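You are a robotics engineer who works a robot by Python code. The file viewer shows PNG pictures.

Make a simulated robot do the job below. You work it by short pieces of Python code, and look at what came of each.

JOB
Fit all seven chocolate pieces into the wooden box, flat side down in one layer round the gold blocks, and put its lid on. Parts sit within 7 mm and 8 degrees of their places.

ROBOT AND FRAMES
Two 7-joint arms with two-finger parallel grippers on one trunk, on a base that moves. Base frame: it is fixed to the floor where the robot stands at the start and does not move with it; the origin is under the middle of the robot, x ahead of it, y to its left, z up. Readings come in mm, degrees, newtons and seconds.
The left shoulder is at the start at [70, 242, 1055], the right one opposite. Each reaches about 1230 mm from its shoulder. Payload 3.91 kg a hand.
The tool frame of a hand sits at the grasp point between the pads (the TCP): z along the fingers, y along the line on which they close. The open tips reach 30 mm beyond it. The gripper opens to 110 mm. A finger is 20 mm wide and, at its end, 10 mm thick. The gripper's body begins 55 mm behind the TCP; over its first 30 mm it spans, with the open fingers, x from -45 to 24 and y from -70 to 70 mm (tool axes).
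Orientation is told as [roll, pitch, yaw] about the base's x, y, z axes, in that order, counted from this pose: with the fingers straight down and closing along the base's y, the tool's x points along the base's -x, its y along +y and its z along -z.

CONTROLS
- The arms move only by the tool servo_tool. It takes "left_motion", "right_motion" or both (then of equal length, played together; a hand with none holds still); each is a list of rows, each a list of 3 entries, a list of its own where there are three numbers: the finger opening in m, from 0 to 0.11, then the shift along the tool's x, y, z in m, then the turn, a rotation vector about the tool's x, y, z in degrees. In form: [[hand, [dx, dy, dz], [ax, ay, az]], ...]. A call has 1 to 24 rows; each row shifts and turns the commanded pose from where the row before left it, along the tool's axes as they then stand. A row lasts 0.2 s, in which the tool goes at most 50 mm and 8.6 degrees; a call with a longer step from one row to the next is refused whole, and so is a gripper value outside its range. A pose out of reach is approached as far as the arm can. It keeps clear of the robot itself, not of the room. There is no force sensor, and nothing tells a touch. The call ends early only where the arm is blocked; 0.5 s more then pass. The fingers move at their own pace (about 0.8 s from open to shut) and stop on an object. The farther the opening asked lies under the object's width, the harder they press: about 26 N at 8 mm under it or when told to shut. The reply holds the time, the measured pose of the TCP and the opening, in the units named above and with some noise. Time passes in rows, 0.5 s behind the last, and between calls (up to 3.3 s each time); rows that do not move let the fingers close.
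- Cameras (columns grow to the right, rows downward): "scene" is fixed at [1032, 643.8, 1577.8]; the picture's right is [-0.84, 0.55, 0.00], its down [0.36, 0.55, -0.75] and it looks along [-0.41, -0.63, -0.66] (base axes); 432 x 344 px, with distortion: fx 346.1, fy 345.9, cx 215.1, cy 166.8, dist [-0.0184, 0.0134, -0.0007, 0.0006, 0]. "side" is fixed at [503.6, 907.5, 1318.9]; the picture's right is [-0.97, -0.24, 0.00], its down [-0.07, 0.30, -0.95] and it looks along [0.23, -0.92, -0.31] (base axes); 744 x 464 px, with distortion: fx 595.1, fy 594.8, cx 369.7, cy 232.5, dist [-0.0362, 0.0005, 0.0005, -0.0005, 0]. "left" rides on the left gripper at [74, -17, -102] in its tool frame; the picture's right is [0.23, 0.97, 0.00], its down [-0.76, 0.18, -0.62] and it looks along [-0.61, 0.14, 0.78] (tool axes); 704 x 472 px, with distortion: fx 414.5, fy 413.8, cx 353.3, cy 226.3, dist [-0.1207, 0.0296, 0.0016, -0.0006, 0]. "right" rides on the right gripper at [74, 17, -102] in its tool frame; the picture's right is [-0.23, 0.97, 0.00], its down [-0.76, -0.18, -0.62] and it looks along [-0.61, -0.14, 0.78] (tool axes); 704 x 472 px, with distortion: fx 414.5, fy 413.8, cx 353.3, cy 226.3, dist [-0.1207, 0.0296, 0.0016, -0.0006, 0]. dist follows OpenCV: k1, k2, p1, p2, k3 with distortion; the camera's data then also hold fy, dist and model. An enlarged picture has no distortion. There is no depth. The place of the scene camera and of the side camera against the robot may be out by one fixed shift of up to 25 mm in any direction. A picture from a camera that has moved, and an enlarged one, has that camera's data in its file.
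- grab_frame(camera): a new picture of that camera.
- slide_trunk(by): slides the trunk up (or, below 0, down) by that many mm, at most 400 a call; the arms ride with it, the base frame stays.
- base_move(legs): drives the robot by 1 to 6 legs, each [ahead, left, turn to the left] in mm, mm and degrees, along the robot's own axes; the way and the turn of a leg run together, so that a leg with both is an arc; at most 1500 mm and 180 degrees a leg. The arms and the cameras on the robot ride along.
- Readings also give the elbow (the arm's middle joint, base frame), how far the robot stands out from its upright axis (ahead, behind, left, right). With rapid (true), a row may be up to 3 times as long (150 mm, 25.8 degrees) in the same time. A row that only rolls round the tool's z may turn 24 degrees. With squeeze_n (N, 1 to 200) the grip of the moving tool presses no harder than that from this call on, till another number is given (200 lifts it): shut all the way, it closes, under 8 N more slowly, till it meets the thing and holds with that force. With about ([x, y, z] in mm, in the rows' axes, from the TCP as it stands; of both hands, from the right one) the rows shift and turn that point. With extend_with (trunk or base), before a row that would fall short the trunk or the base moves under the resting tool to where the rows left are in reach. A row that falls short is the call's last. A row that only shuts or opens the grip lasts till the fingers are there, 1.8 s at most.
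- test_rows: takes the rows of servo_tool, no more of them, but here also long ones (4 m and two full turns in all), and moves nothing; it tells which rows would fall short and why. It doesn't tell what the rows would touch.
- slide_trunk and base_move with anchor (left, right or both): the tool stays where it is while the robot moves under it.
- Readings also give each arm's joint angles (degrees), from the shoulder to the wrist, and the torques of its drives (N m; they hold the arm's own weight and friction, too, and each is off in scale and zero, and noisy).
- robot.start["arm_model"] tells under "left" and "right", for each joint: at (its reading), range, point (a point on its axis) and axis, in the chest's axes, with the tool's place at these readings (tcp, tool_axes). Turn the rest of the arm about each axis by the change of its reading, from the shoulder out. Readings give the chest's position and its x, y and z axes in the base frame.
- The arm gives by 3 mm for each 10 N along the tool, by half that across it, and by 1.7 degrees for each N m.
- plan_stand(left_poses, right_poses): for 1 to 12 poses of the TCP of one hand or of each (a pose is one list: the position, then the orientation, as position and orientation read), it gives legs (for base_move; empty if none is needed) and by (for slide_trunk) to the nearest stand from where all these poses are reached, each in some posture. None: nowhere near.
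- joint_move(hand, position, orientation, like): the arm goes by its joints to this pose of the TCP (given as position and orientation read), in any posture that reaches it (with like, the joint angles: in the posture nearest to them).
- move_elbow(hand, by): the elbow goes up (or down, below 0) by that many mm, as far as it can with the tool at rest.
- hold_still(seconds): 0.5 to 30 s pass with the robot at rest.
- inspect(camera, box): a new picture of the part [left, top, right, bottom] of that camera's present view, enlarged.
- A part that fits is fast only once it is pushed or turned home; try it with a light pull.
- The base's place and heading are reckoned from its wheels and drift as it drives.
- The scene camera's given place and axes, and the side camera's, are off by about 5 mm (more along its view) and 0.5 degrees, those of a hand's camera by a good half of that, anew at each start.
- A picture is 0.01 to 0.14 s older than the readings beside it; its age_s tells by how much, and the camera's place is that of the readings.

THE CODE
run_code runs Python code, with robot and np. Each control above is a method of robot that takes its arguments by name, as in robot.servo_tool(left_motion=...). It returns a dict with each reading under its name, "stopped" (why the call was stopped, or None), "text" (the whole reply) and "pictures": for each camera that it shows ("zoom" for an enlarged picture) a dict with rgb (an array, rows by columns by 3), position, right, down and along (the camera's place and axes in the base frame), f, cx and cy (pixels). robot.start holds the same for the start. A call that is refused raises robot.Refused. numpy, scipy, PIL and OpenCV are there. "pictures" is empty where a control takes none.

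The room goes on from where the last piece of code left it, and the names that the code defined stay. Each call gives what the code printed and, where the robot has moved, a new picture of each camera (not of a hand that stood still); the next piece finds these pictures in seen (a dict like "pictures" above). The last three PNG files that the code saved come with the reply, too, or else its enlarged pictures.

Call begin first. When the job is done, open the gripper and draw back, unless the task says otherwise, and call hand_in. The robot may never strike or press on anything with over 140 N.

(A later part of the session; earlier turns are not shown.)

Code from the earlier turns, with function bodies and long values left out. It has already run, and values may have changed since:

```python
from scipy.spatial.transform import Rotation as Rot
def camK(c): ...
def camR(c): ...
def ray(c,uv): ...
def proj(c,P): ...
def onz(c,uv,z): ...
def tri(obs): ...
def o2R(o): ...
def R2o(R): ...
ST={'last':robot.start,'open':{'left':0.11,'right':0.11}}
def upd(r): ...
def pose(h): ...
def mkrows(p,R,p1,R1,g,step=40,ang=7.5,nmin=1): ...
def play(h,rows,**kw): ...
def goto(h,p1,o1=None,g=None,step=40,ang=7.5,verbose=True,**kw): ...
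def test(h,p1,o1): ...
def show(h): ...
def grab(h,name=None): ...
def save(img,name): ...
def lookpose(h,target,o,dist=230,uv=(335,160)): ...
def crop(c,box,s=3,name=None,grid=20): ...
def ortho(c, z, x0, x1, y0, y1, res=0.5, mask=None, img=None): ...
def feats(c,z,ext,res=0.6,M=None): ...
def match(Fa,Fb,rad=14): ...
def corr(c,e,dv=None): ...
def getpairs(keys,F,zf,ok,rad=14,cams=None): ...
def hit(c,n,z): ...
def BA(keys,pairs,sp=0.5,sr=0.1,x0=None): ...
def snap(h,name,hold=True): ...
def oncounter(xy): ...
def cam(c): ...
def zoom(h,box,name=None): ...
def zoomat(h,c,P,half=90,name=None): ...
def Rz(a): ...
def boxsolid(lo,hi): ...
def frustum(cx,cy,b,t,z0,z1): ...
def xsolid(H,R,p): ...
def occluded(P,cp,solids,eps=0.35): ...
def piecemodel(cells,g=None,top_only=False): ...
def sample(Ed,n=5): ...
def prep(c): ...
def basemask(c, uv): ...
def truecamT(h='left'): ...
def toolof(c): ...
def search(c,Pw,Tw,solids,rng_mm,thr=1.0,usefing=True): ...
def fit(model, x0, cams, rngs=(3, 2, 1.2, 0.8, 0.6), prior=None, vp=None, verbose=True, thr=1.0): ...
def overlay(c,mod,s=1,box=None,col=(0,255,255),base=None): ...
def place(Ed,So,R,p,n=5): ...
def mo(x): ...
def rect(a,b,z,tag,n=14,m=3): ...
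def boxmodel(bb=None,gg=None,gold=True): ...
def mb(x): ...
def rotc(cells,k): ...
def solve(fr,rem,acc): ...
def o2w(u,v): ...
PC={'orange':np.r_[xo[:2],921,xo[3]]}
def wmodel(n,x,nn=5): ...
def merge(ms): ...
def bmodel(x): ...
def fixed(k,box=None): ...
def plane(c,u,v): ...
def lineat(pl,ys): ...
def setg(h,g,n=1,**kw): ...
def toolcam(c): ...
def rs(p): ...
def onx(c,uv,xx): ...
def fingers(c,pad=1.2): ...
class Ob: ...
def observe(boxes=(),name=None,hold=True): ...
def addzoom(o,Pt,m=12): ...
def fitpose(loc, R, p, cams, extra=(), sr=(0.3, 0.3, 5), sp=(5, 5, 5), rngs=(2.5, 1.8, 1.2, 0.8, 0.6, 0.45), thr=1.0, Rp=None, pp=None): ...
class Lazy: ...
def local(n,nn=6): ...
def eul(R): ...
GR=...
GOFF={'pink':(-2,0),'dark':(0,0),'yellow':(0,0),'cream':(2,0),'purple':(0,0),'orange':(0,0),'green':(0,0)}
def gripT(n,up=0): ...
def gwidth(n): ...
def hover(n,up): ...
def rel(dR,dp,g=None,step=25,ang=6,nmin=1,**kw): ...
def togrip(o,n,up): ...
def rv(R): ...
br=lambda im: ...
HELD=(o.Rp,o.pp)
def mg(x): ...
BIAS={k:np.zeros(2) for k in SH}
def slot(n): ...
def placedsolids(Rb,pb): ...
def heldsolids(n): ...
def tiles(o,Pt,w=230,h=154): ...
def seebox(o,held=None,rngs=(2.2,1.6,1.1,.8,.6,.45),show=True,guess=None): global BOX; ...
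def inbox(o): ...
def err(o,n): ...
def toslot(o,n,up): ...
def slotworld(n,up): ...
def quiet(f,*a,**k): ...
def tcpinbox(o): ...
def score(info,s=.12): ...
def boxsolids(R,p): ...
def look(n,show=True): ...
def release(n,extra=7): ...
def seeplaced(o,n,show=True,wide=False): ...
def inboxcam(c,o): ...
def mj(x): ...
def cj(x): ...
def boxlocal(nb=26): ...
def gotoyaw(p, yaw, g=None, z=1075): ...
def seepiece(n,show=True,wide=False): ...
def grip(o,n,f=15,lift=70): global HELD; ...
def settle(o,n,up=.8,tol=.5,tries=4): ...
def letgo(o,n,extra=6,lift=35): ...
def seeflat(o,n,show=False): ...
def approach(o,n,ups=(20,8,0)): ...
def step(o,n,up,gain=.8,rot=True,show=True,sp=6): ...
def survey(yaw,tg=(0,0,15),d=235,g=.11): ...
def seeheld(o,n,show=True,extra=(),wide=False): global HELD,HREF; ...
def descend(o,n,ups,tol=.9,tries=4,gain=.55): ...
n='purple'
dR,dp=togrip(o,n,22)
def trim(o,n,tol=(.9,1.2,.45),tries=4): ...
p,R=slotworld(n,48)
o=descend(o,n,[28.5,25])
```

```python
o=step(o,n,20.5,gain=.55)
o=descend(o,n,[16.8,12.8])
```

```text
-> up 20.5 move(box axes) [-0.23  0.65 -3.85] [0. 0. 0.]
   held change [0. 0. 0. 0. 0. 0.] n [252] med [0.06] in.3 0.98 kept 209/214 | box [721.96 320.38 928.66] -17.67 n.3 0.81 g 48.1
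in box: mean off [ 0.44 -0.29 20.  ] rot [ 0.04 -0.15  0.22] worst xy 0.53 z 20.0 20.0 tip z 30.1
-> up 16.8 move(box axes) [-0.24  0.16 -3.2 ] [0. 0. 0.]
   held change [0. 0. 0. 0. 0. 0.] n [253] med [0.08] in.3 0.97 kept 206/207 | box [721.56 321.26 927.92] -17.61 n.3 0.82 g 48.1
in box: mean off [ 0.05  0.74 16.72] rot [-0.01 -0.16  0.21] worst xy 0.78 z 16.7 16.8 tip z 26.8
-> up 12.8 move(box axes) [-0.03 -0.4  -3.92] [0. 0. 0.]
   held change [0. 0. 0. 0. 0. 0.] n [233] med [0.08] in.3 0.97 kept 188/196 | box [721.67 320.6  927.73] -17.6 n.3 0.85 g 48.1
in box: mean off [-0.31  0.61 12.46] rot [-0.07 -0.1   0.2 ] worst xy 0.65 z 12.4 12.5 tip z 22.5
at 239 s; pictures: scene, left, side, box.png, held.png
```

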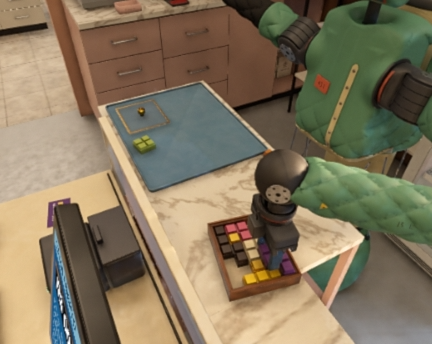

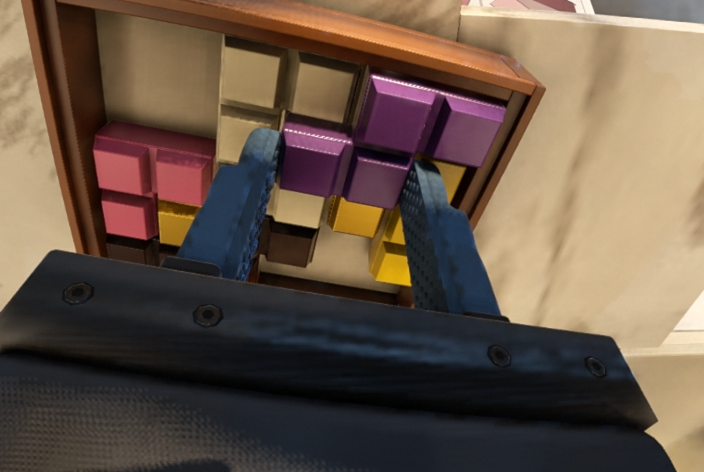

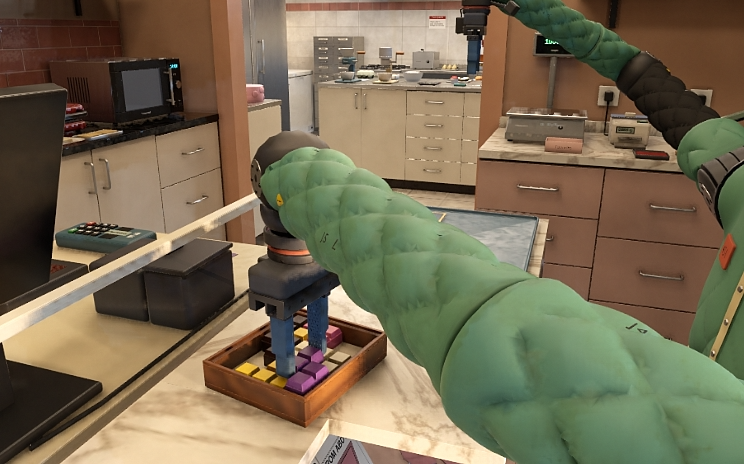

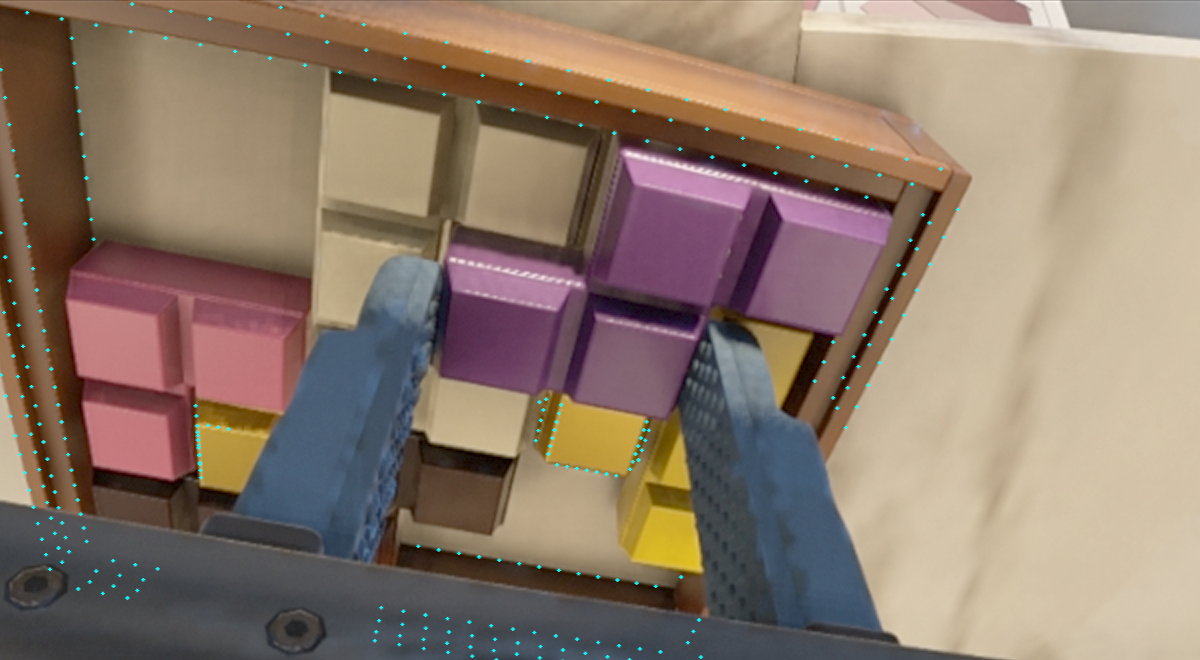

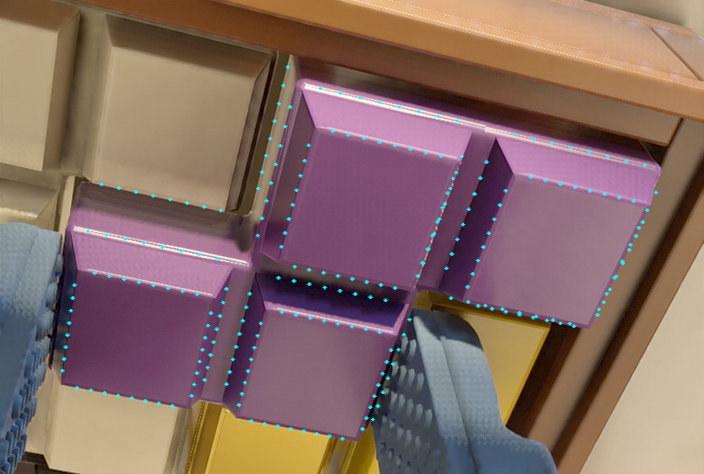

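```python
o=letgo(o,n,9);seeflat(o,n);HREF=None
```

```text
box world [721.48 320.75 928.85] [  0.2    0.02 -17.61] n [75, 78, 78, 115] med [0.07, 0.06, 0.1, 0.07] in.3 0.83
purple placed: off nominal [ 0.14  0.12 -0.5 ] rot [-0.48 -0.46 -0.2 ] z -0.8 -0.2 n [262] med [0.09] in.3 0.90
purple flat: off nominal [-0.14  0.21] yaw -0.08 n [12, 0, 252, 0, 257] med [0.34, None, 0.1, None, 0.1] in.3 0.91
at 242 s; pictures: scene, left, side, box.png, held.png
```

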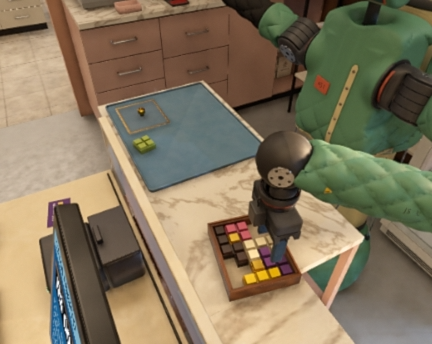

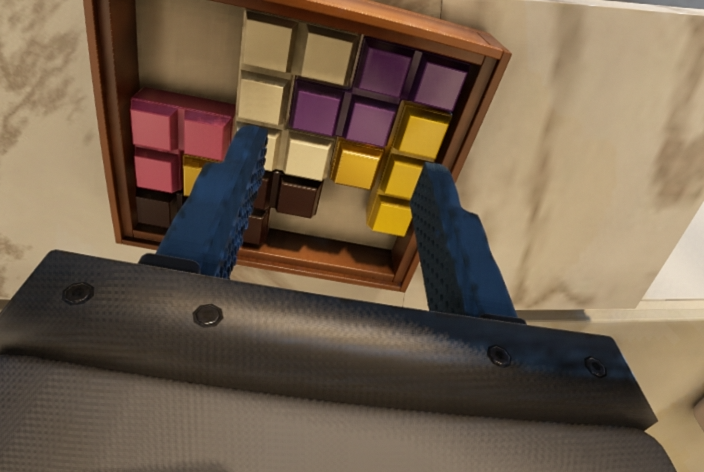

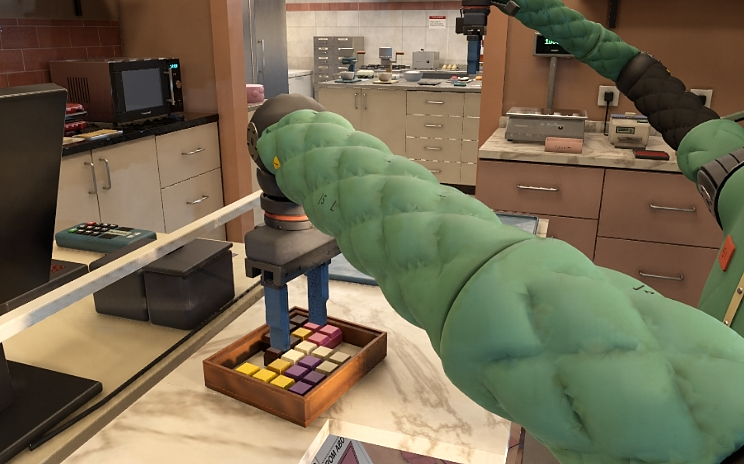

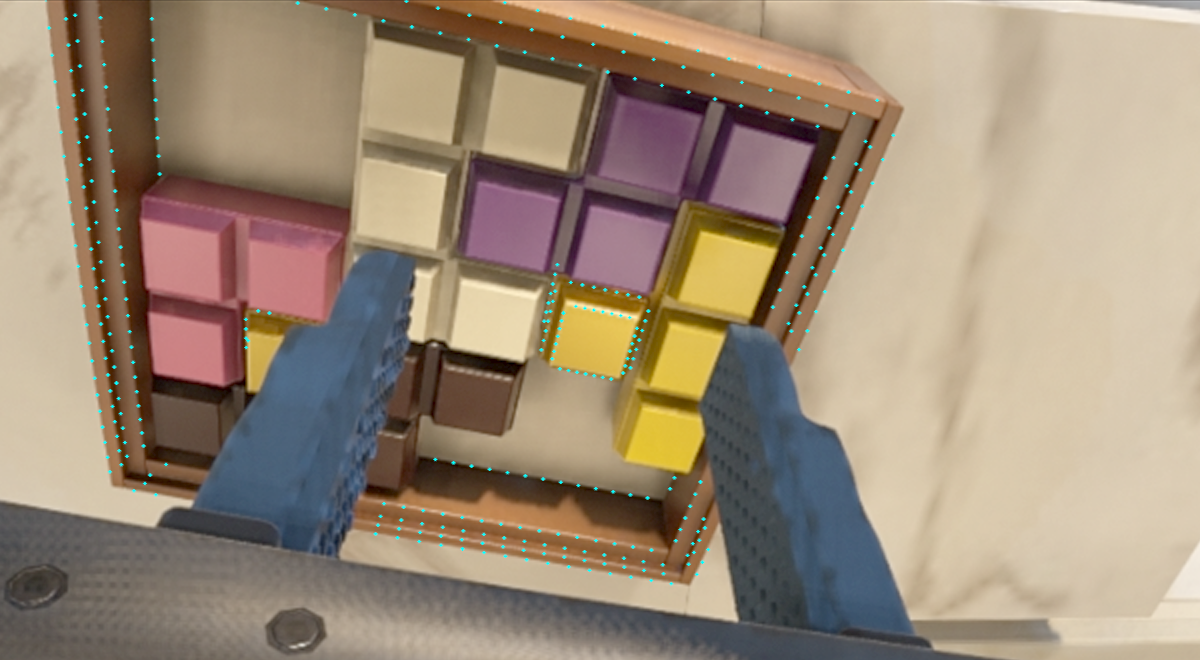

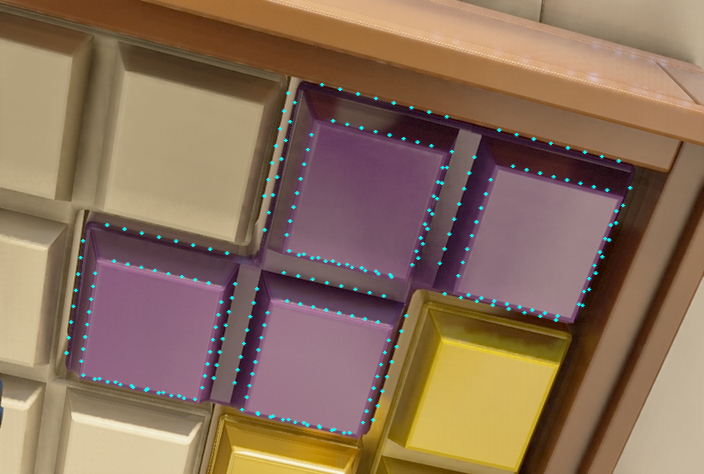

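```python
GR['orange']=((1,0),-180,1,10.3)
n='orange';p,R=hover(n,55);print(p,PC[n])
gotoyaw(p,PC[n][3]+GR[n][1],g=(gwidth(n)+11)/1000,z=1045)
o=seepiece(n,wide=True);dR,dp=togrip(o,n,22);print(dp,rv(dR))
```

```text
[ 502.65  118.16 1017.3 ] [477.39 114.37 921.     7.86]
left t 248.0 p [503.4, 117.8, 1020.2] o [0.3, 0.2, -172.2] g 34.1 q [100.6, 47.2, -79.1, 135.0, 107.8, -97.5, -82.5] elb [457.1, 615.3, 1132.9]
orange world [478.16 113.53 921.9 ] [ 0.02 -0.01  7.89] n [208] med [0.05] in.3 0.97
[-0.18  1.15 34.55] [ 0.33 -0.21 -0.12]
at 249 s; pictures: scene, left, side, fit.png
```

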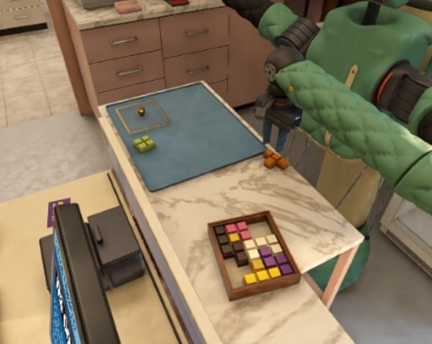

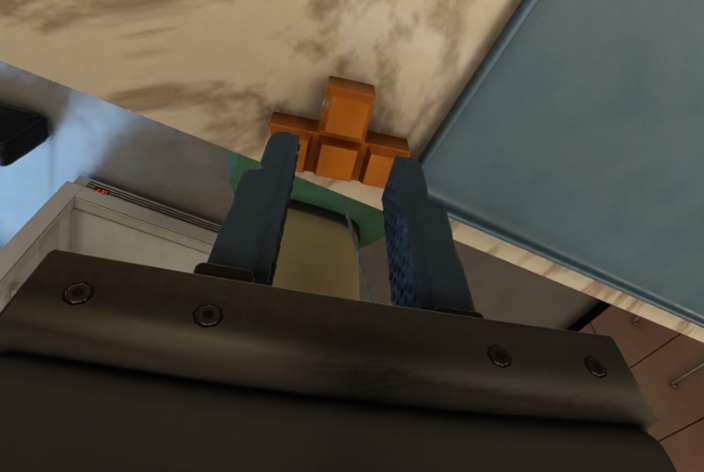

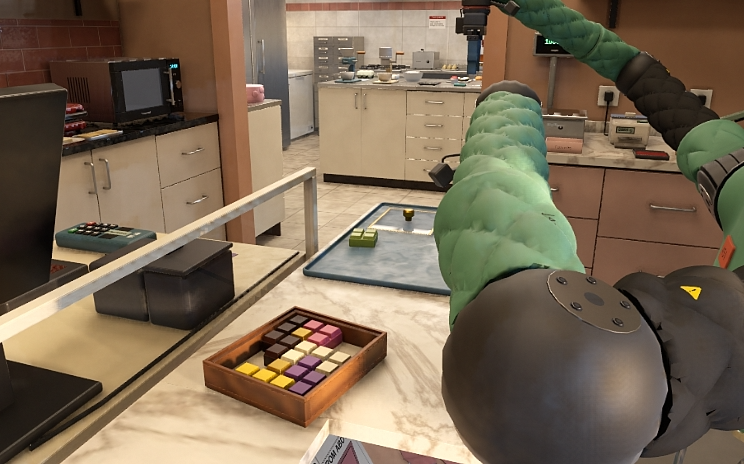

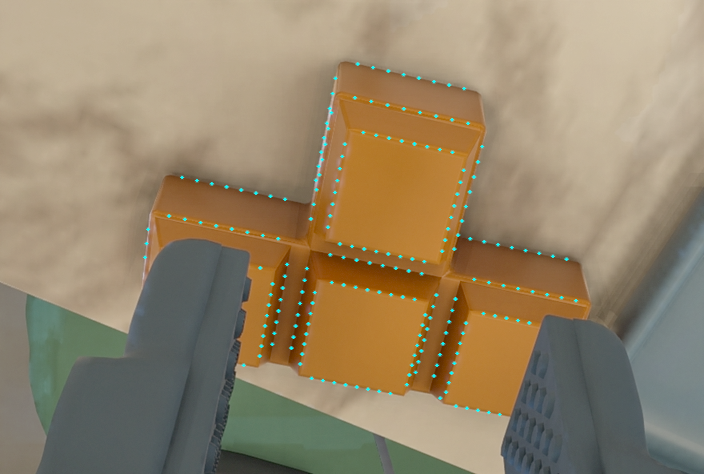

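```python
upd(robot.move_elbow(hand='left',by=60));show('left')
o=seepiece(n,wide=True)
o=approach(o,n)
if o.up==0:
    o=trim(o,n)
    if np.abs(o.dp).max()<1.3: o=grip(o,n,22)
```

```text
left t 249.7 p [503.1, 117.8, 1018.8] o [0.3, 0.1, -172.2] g 34.1 q [109.7, 47.8, -89.3, 135.0, 109.6, -91.0, -84.7] elb [437.8, 620.1, 1186.6]
orange world [477.64 113.67 921.51] [ 0.06 -0.03  7.84] n [207] med [0.05] in.3 0.97
orange world [476.21 113.22 920.42] [ 0.05 -0.    7.97] n [172] med [0.05] in.3 1.00
left over [ 0.58  0.35 -0.31] [ 0.35 -0.17 -0.17]
orange world [477.8  113.16 919.78] [ 0.11 -0.04  7.94] n [171] med [0.05] in.3 0.99
left over [ 0.13 -0.43 -0.29] [ 0.38 -0.2  -0.11]
orange world [477.48 113.04 920.96] [0.07 0.   7.95] n [170] med [0.05] in.3 0.99
left over [ 0.06  0.28 -0.02] [ 0.38 -0.18 -0.19]
opening 23.0 expected 23.3
held: off nominal [-0.57 -0.23 -0.54] [-0.26  0.17 -0.07] change [ 0.76  0.47  0.36 -0.12 -0.35 -0.12] n [108] med [0.03] in.3 1.00
opening 23.0
at 257 s; pictures: scene, left, side, fit.png, held.png
```

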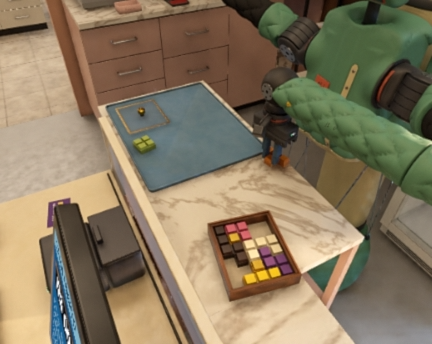

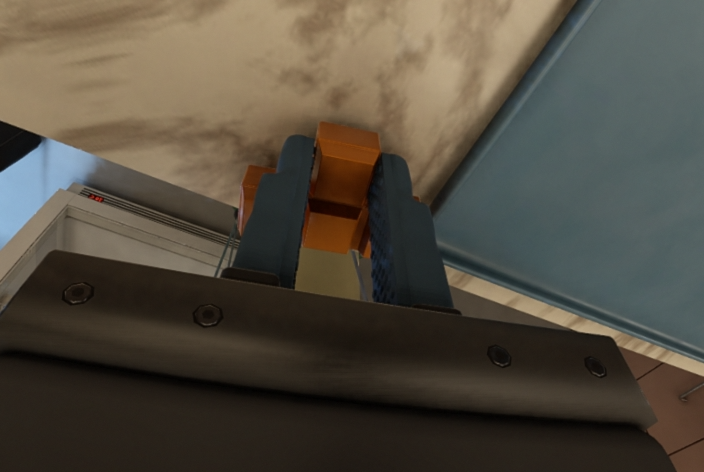

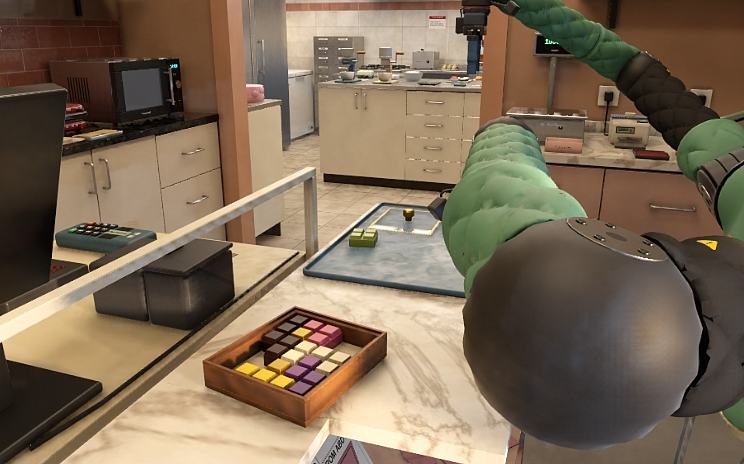

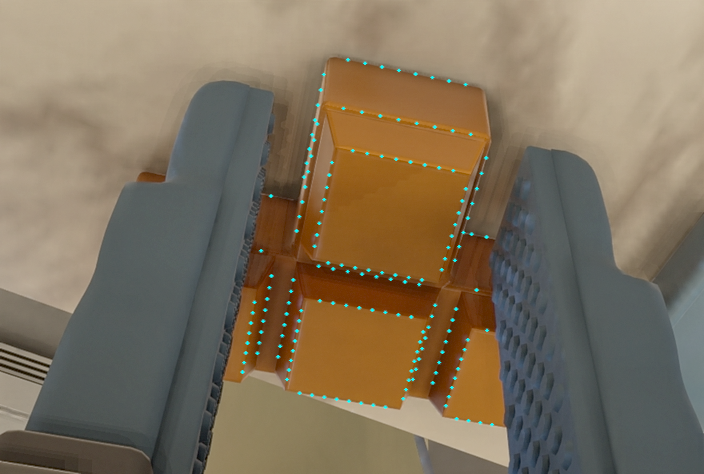

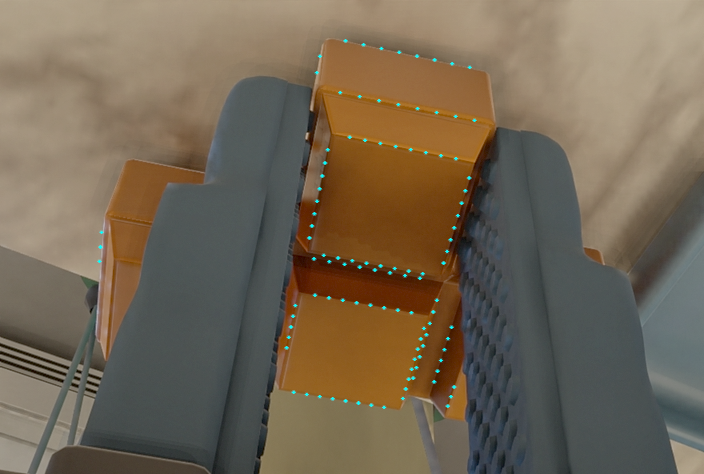

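```python
R1,p1=HELD;xx=o.hinfo['x'];Rpre=R1@Rot.from_rotvec(np.radians(xx[3:])).as_matrix().T;ppre=p1-Rpre@xx[:3]
R2,p2,info=fitpose(local(n,10),R1,p1,[o.hz],sr=(.5,.3,.5),sp=(.15,1,.15),rngs=(.6,.45,.35),Rp=Rpre,pp=ppre)
print(Rpre.T@(p2-ppre),rv(Rpre.T@R2),info['txt'])
HELD=HREF=(R2,p2)
BIAS['orange']=np.array([0,-.45])
p,R=slotworld(n,48);print(p,R2o(R))
gotoyaw(p,R2o(R)[2],z=1045)
o=look(n);o=step(o,n,33)
o=descend(o,n,[28.5,25])
```

```text
[ 0.22  0.37 -0.1 ] [-0.14  0.11  0.01] n [133] med [0.04] in.3 0.99
[ 755.83  347.89 1018.23] [  0.24   0.29 -17.82]
left t 263.9 p [755.9, 349.4, 1018.8] o [0.0, -0.5, -17.8] g 23.0 q [115.7, 57.0, -106.2, 103.6, 104.2, -91.6, 27.1] elb [366.0, 677.2, 1185.1]
   held change [0. 0. 0. 0. 0. 0.] n [107] med [0.08] in.3 0.96 kept 85/97 | box [722.27 320.64 929.04] -17.53 n.3 0.83 g 23.0
in box: mean off [ 0.46  0.53 49.22] rot [-0.42 -0.66 -0.11] worst xy 0.56 z 49.0 49.5 tip z 59.4
-> up 33 move(box axes) [ -0.36  -0.42 -16.22] [-0.35  0.56  0.  ]
   held change [0. 0. 0. 0. 0. 0.] n [107] med [0.07] in.3 0.97 kept 87/99 | box [722.5  320.66 928.42] -17.49 n.3 0.87 g 23.0
in box: mean off [-1.71 -0.8  32.54] rot [-0.32 -0.2  -0.08] worst xy 1.74 z 32.4 32.7 tip z 42.9
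-> up 28.5 move(box axes) [ 0.94  0.44 -4.04] [0. 0. 0.]
   held change [0. 0. 0. 0. 0. 0.] n [107] med [0.07] in.3 0.97 kept 88/98 | box [723.3  320.41 928.88] -17.53 n.3 0.87 g 23.0
in box: mean off [-0.77  0.08 29.2 ] rot [-0.31 -0.23 -0.07] worst xy 0.8 z 29.1 29.4 tip z 39.6
-> up 25 move(box axes) [ 0.42 -0.05 -4.2 ] [0. 0. 0.]
   held change [0. 0. 0. 0. 0. 0.] n [107] med [0.07] in.3 0.97 kept 88/99 | box [721.98 319.88 928.92] -17.49 n.3 0.85 g 23.0
in box: mean off [-0.4   0.76 25.17] rot [-0.34 -0.24 -0.08] worst xy 0.78 z 25.1 25.3 tip z 35.5
at 268 s; pictures: scene, left, side, box.png, held.png
```

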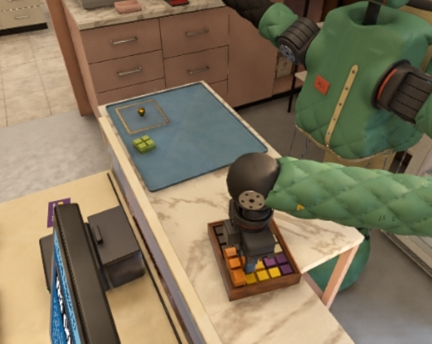

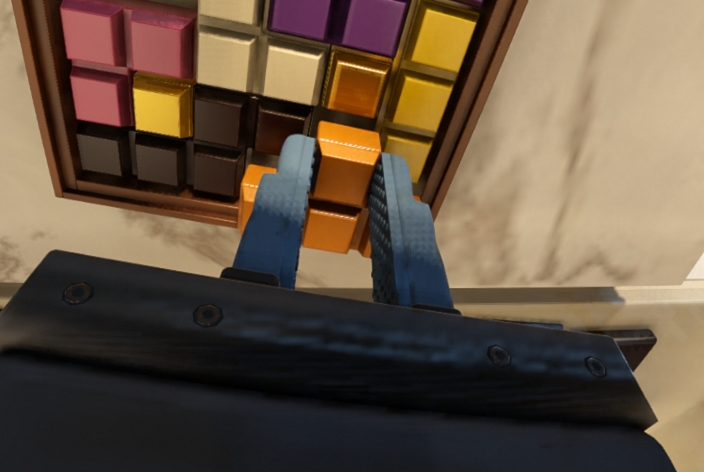

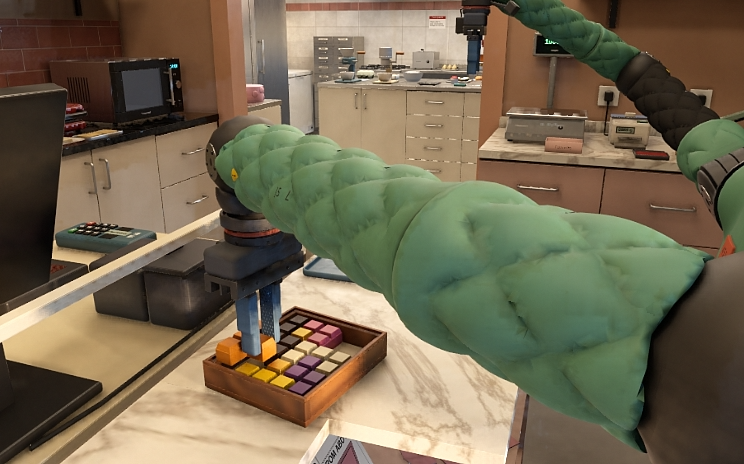

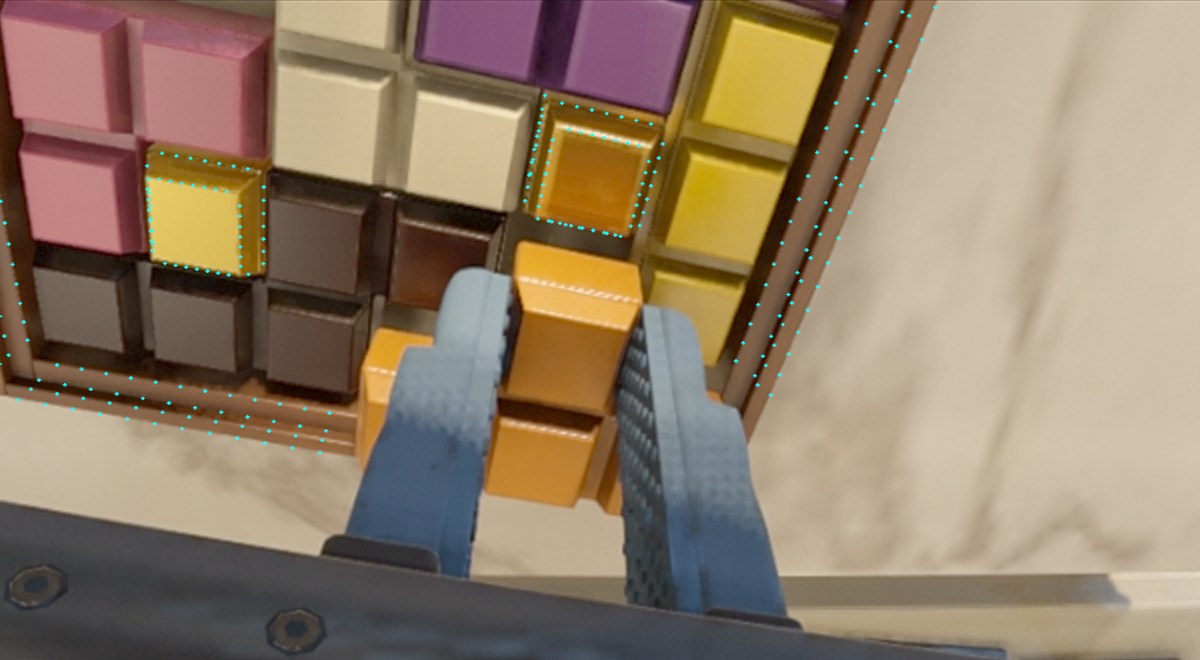

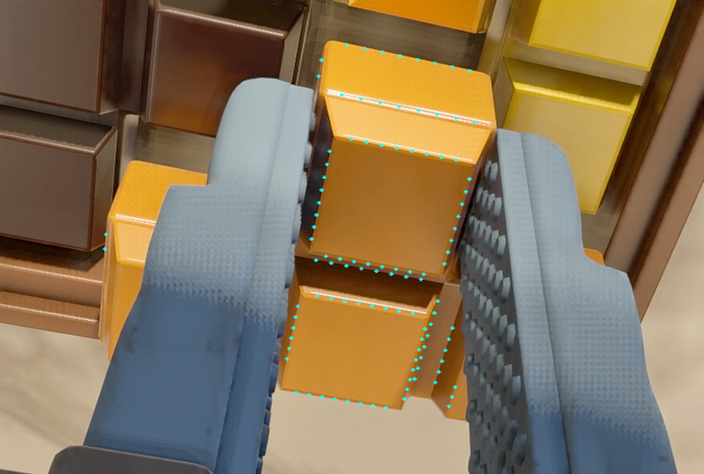

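```python
o=step(o,n,20.5,gain=.55)
if o.d[:,2].mean()<22.3: o=descend(o,n,[16.8,12.6])
```

```text
-> up 20.5 move(box axes) [ 0.22 -0.42 -4.67] [0. 0. 0.]
   held change [0. 0. 0. 0. 0. 0.] n [107] med [0.08] in.3 0.97 kept 82/93 | box [723.25 320.19 928.54] -17.54 n.3 0.84 g 23.0
in box: mean off [-0.28 -0.07 19.94] rot [-0.29 -0.11 -0.07] worst xy 0.31 z 19.8 20.1 tip z 30.3
-> up 16.8 move(box axes) [ 0.15  0.04 -3.14] [0. 0. 0.]
   held change [0. 0. 0. 0. 0. 0.] n [107] med [0.07] in.3 0.95 kept 85/96 | box [722.61 320.4  929.28] -17.5 n.3 0.85 g 23.0
in box: mean off [-0.08 -0.17 17.56] rot [-0.25 -0.11 -0.05] worst xy 0.18 z 17.5 17.7 tip z 28.0
-> up 12.6 move(box axes) [ 0.05  0.1  -4.96] [0. 0. 0.]
   held change [0. 0. 0. 0. 0. 0.] n [107] med [0.07] in.3 0.97 kept 88/94 | box [722.29 320.06 928.77] -17.53 n.3 0.88 g 23.0
in box: mean off [ 0.47  0.9  12.45] rot [-0.2  -0.13 -0.05] worst xy 0.91 z 12.4 12.5 tip z 22.8
at 272 s; pictures: scene, left, side, box.png, held.png
```

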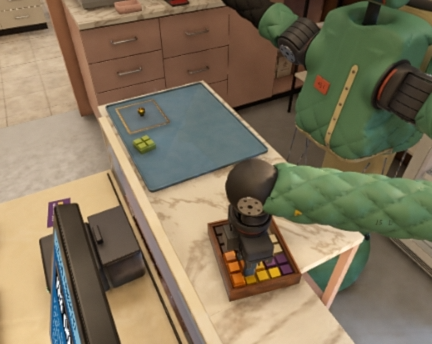

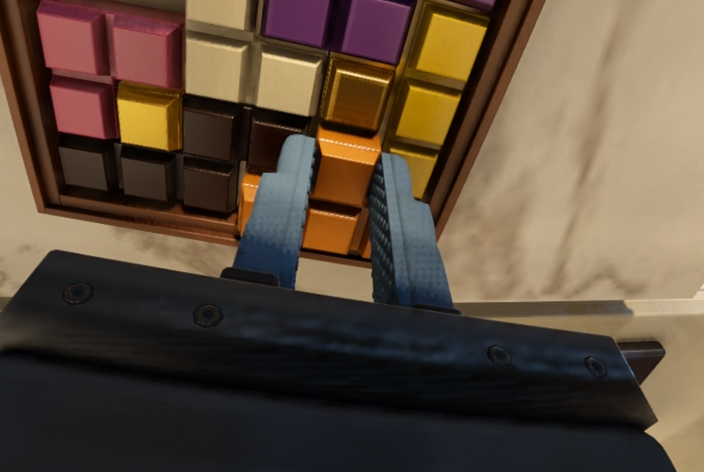

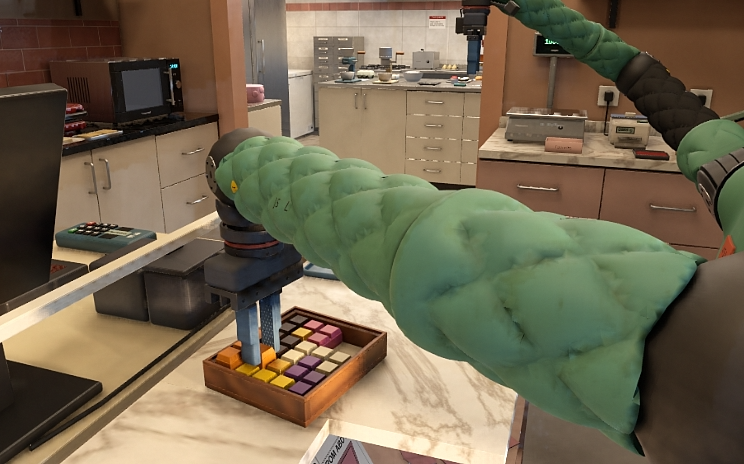

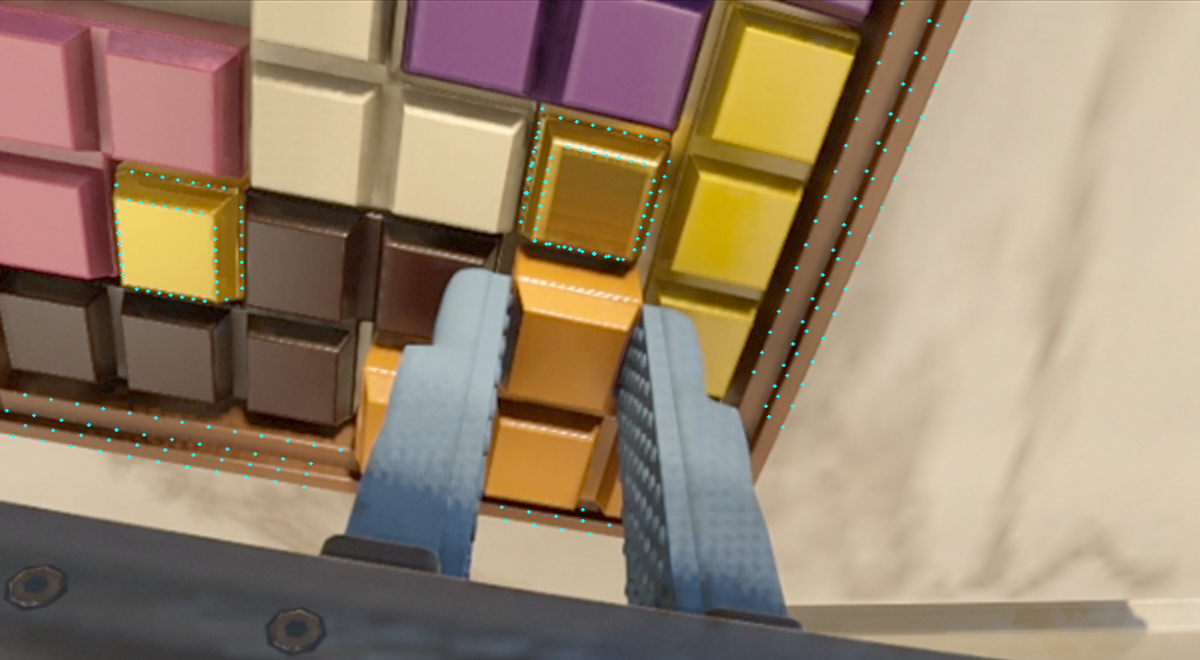

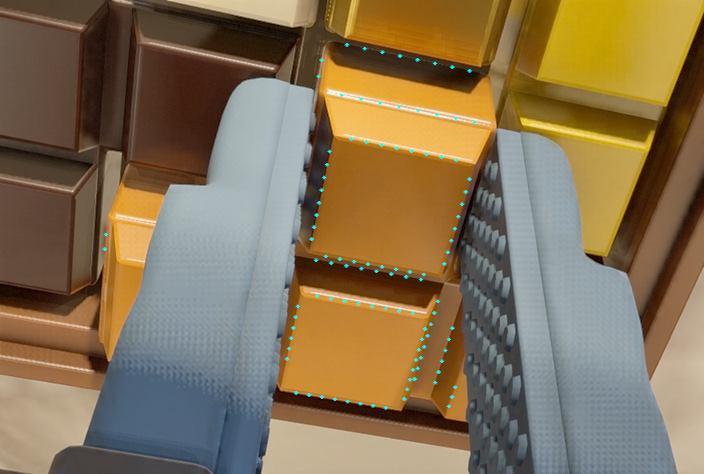

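```python
o=letgo(o,n,9,lift=45);seeflat(o,n);HREF=None
o=survey(-18,(-8,0,15),245)
```

```text
box world [721.02 320.62 929.54] [  0.03  -0.05 -17.52] n [108, 90, 113, 61] med [0.08, 0.11, 0.1, 0.08] in.3 0.87
orange placed: off nominal [ 0.52  0.05 -0.2 ] rot [ 0.34 -0.12 -0.33] z -0.3 -0.0 n [185] med [0.06] in.3 0.96
orange flat: off nominal [ 0.4  -0.09] yaw -0.28 n [3, 10, 55, 162, 184] med [0.01, 0.07, 0.09, 0.06, 0.06] in.3 0.93
left t 275.9 p [682.9, 332.0, 1061.2] o [0.2, 0.1, -17.7] g 110.0 q [120.2, 60.3, -104.5, 112.0, 107.7, -95.5, 32.9] elb [332.3, 693.9, 1193.7]
box world [721.51 320.3  929.53] [  0.14  -0.31 -17.58] n [93, 164, 70, 168] med [0.08, 0.1, 0.09, 0.12] in.3 0.85
pink flat: off nominal [-0.31  0.5 ] yaw 0.09 n [86, 102, 0, 0] med [0.11, 0.12, None, None] in.3 0.97
dark flat: off nominal [-0.17 -1.11] yaw -0.06 n [0, 281, 0, 37] med [None, 0.09, None, 0.09] in.3 0.88
yellow flat: off nominal [0.28 0.77] yaw 0.07 n [0, 0, 30, 138] med [None, None, 0.16, 0.08] in.3 0.96
cream flat: off nominal [0.4  0.09] yaw -0.1 n [159, 76, 116, 51] med [0.06, 0.05, 0.07, 0.07] in.3 0.91
purple flat: off nominal [0.12 0.21] yaw -0.14 n [40, 0, 233, 26] med [0.08, None, 0.11, 0.17] in.3 0.88
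orange flat: off nominal [ 0.74 -0.04] yaw 0.13 n [0, 89, 0, 206] med [None, 0.08, None, 0.09] in.3 0.96
at 276 s; pictures: scene, left, side, held.png, box.png
```

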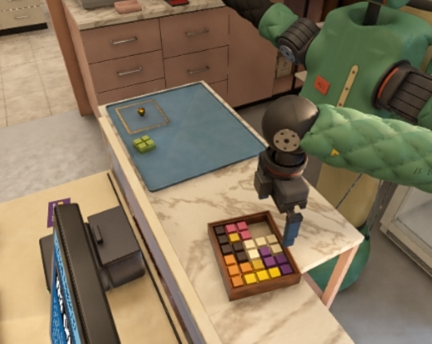

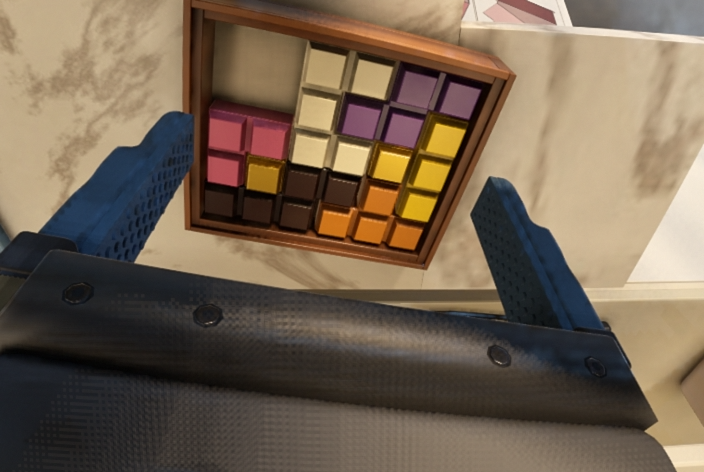

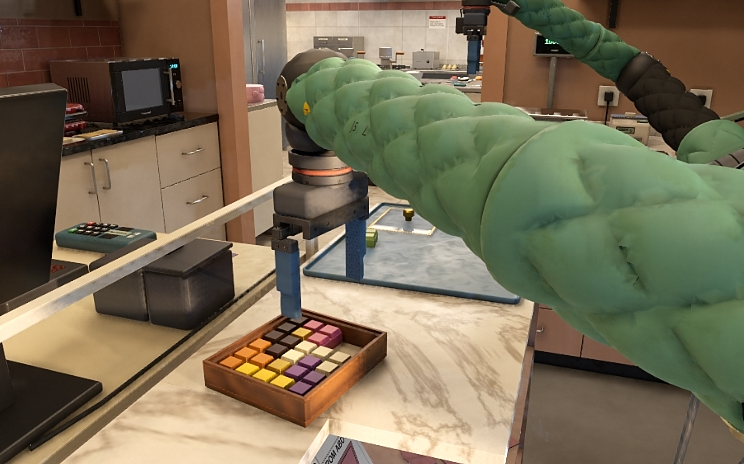

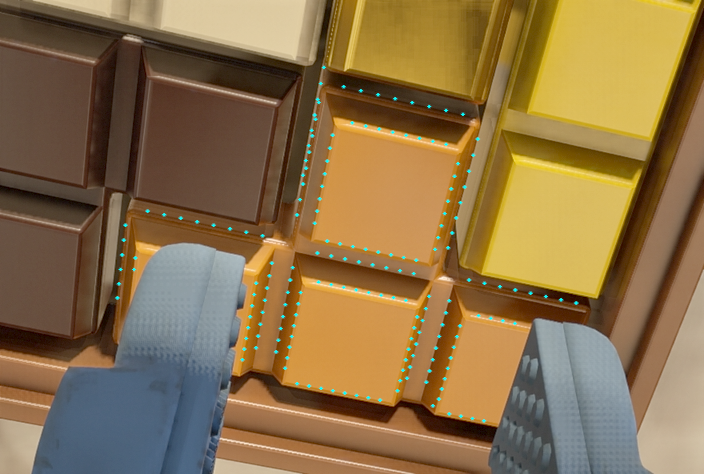

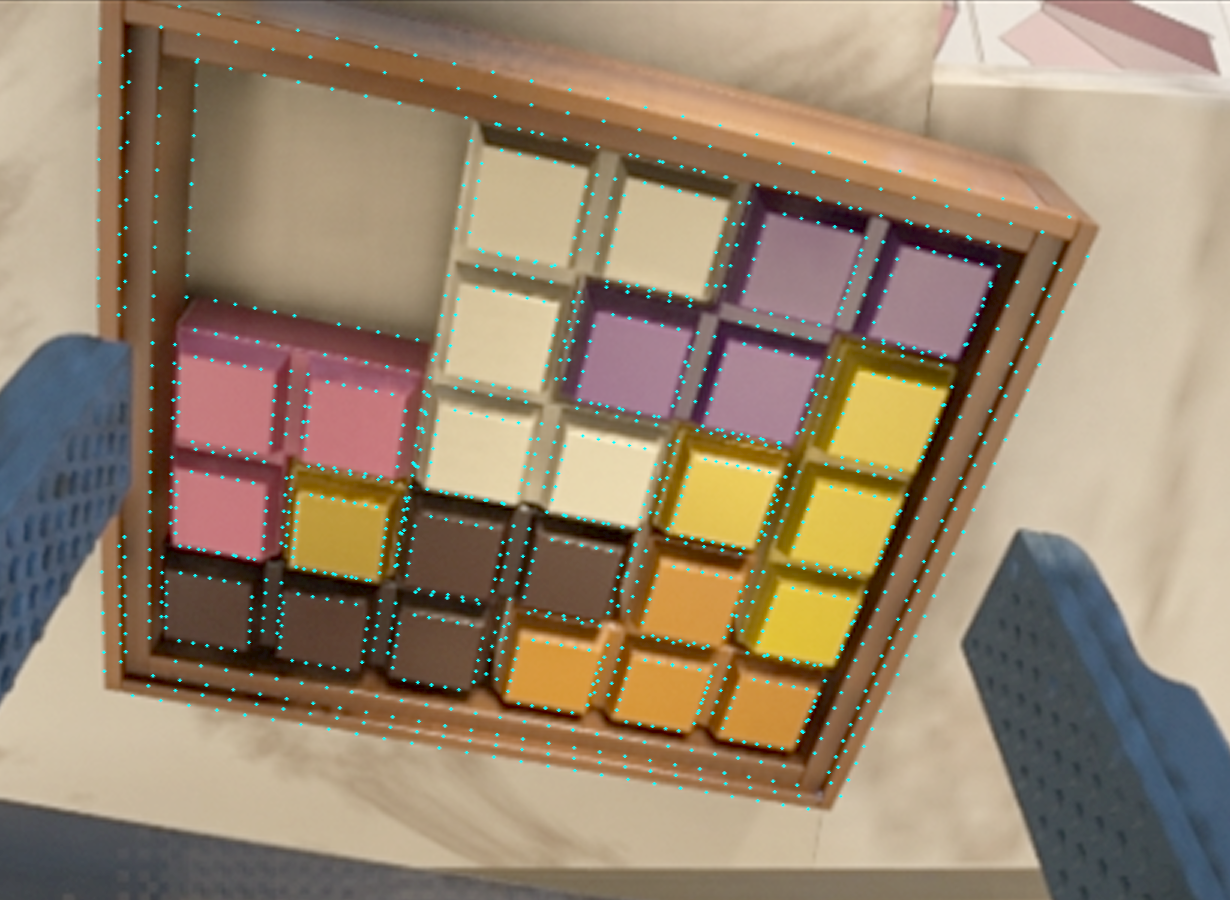

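```python
GR['green']=((.5,.5),0,2,11.2)
n='green';p,R=hover(n,55);print(p,PC[n])
gotoyaw(p,PC[n][3]+GR[n][1],g=(gwidth(n)+11)/1000,z=1050)
o=seepiece(n,wide=True);dR,dp=togrip(o,n,22);print(dp,rv(dR))
if np.abs(dp[:2]).max()<6 and min(o.Rp[2,2],0)<-.99:
    o=approach(o,n)
    if o.up==0: o=trim(o,n)
```

```text
[ 755.45 -139.09 1022.18] [ 744.98 -152.13  924.98    5.02]
left t 280.7 p [751.3, -139.4, 1025.7] o [-0.1, -0.2, 4.5] g 58.8 q [114.1, 13.3, -102.9, 90.3, 112.9, -82.9, 77.4] elb [559.1, 334.1, 1266.3]
green world [ 746.73 -151.57  925.77] [-0.05 -0.46  5.22] n [241] med [0.05] in.3 0.99
[-5.23  0.82 36.24] [ 0.05 -0.24 -0.77]
green world [ 746.73 -151.09  924.71] [-0.07  0.    5.07] n [240] med [0.04] in.3 0.94
left over [-0.49  1.42  1.24] [-0.12  0.53  0.27]
green world [ 746.25 -151.42  924.05] [-0.    0.05  5.16] n [240] med [0.04] in.3 0.97
left over [ 1.11 -0.64 -1.28] [-0.18 -0.23  0.25]
green world [ 746.77 -151.15  924.1 ] [-0.03  0.01  5.11] n [240] med [0.03] in.3 0.95
left over [ 0.75 -0.09  1.06] [-0.18 -0.22  0.25]
green world [ 746.55 -151.57  924.12] [-0.01  0.03  5.11] n [240] med [0.03] in.3 0.95
trim [ 0.11 -0.23 -0.53]
green world [ 746.56 -151.52  924.1 ] [-0.04  0.02  5.08] n [240] med [0.04] in.3 0.94
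trim [ 0.15 -0.22 -0.51]
green world [ 746.57 -151.53  924.09] [-0.03  0.02  5.1 ] n [240] med [0.04] in.3 0.95
trim [ 0.36  0.25 -0.1 ]
at 288 s; pictures: scene, left, side, fit.png
```

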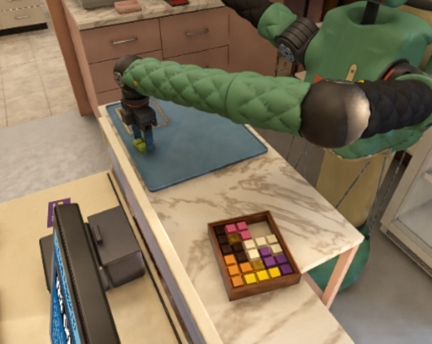

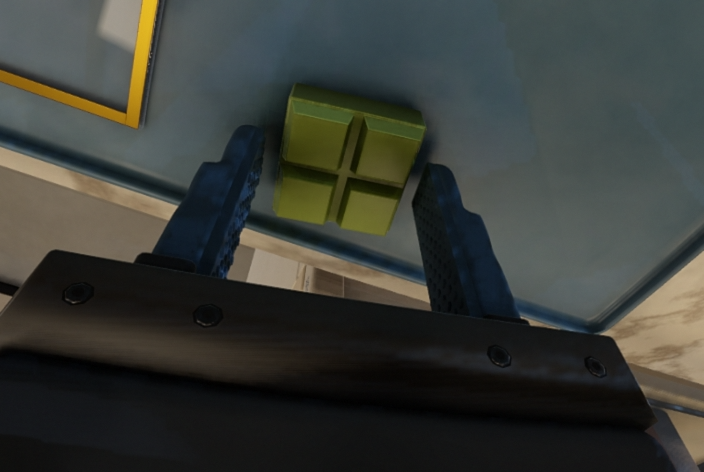

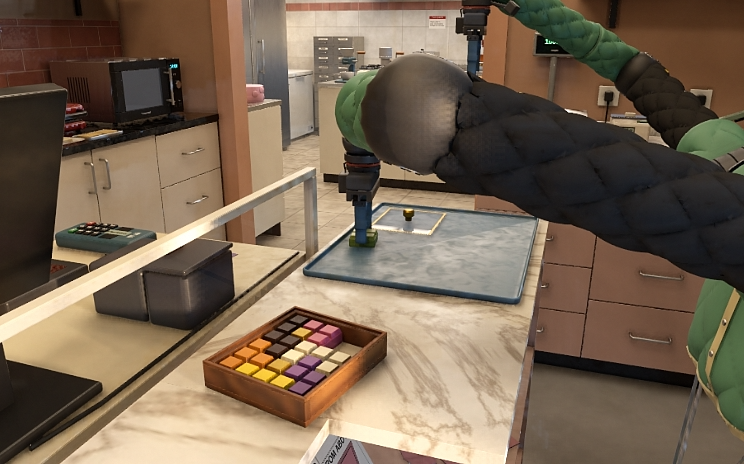

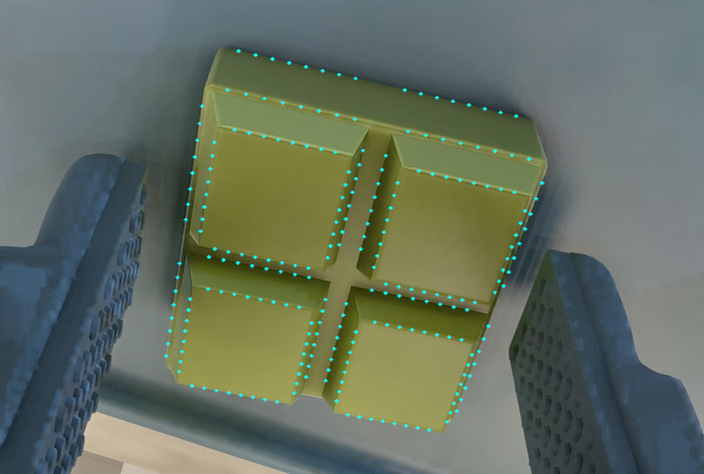

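```python
o=grip(o,n,20)
if abs(ST['last']['left_opening']-48)<1 and np.abs(o.hinfo['x']).max()<1.2:
    BIAS['green']=np.array([-.1,0.05])
    p,R=slotworld(n,48);print(p,R2o(R))
    gotoyaw(p,R2o(R)[2],z=1050)
    o=look(n);o=step(o,n,33);HREF=HELD
    o=descend(o,n,[28.5,25])
```

```text
opening 48.4 expected 48.0
held: off nominal [ 0.6   0.32 -0.66] [-0.05  0.29 -0.01] change [-0.14 -0.69  0.56 -0.09 -0.06  0.27] n [232] med [0.04] in.3 0.95
opening 48.4
[ 670.98  284.64 1018.34] [ -0.05   0.29 -17.64]
left t 295.9 p [669.8, 284.2, 1019.4] o [0.1, -0.5, -18.0] g 48.4 q [117.9, 58.0, -105.6, 116.3, 105.9, -90.5, 38.5] elb [354.4, 679.9, 1196.4]
   held change [-0.01 -0.03  0.04 -0.06  0.05 -0.02] n [232] med [0.03] in.3 0.99 | box [720.75 319.38 929.38] -17.68 n.3 0.87 g 48.4
in box: mean off [ 0.49  0.67 48.66] rot [ 0.13 -0.7  -0.32] worst xy 0.74 z 48.5 48.8 tip z 59.2
-> up 33 move(box axes) [ -0.4   -0.53 -15.66] [ 0.    0.59 -0.28]
   held change [-0.   -0.04  0.04 -0.16 -0.03 -0.06] n [232] med [0.04] in.3 1.00 | box [721.51 320.04 928.86] -17.7 n.3 0.78 g 48.4
in box: mean off [ 0.97 -0.18 33.56] rot [ 0.18 -0.11 -0.37] worst xy 1.05 z 33.5 33.6 tip z 44.1
-> up 28.5 move(box axes) [-0.53  0.1  -5.06] [ 0.    0.   -0.31]
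   held change [0. 0. 0. 0. 0. 0.] n [232] med [0.04] in.3 0.99 kept 204/206 | box [720.8  319.41 928.93] -17.74 n.3 0.79 g 48.4
in box: mean off [ 0.11  0.12 28.28] rot [ 0.21 -0.06  0.18] worst xy 0.16 z 28.2 28.3 tip z 38.8
-> up 25 move(box axes) [-0.06 -0.07 -3.28] [0. 0. 0.]
   held change [0. 0. 0. 0. 0. 0.] n [232] med [0.04] in.3 1.00 kept 204/206 | box [721.86 319.31 928.85] -17.71 n.3 0.76 g 48.4
in box: mean off [-0.53  1.08 25.39] rot [ 0.13 -0.1   0.12] worst xy 1.11 z 25.3 25.4 tip z 35.9
at 301 s; pictures: scene, left, side, box.png, held.png
```

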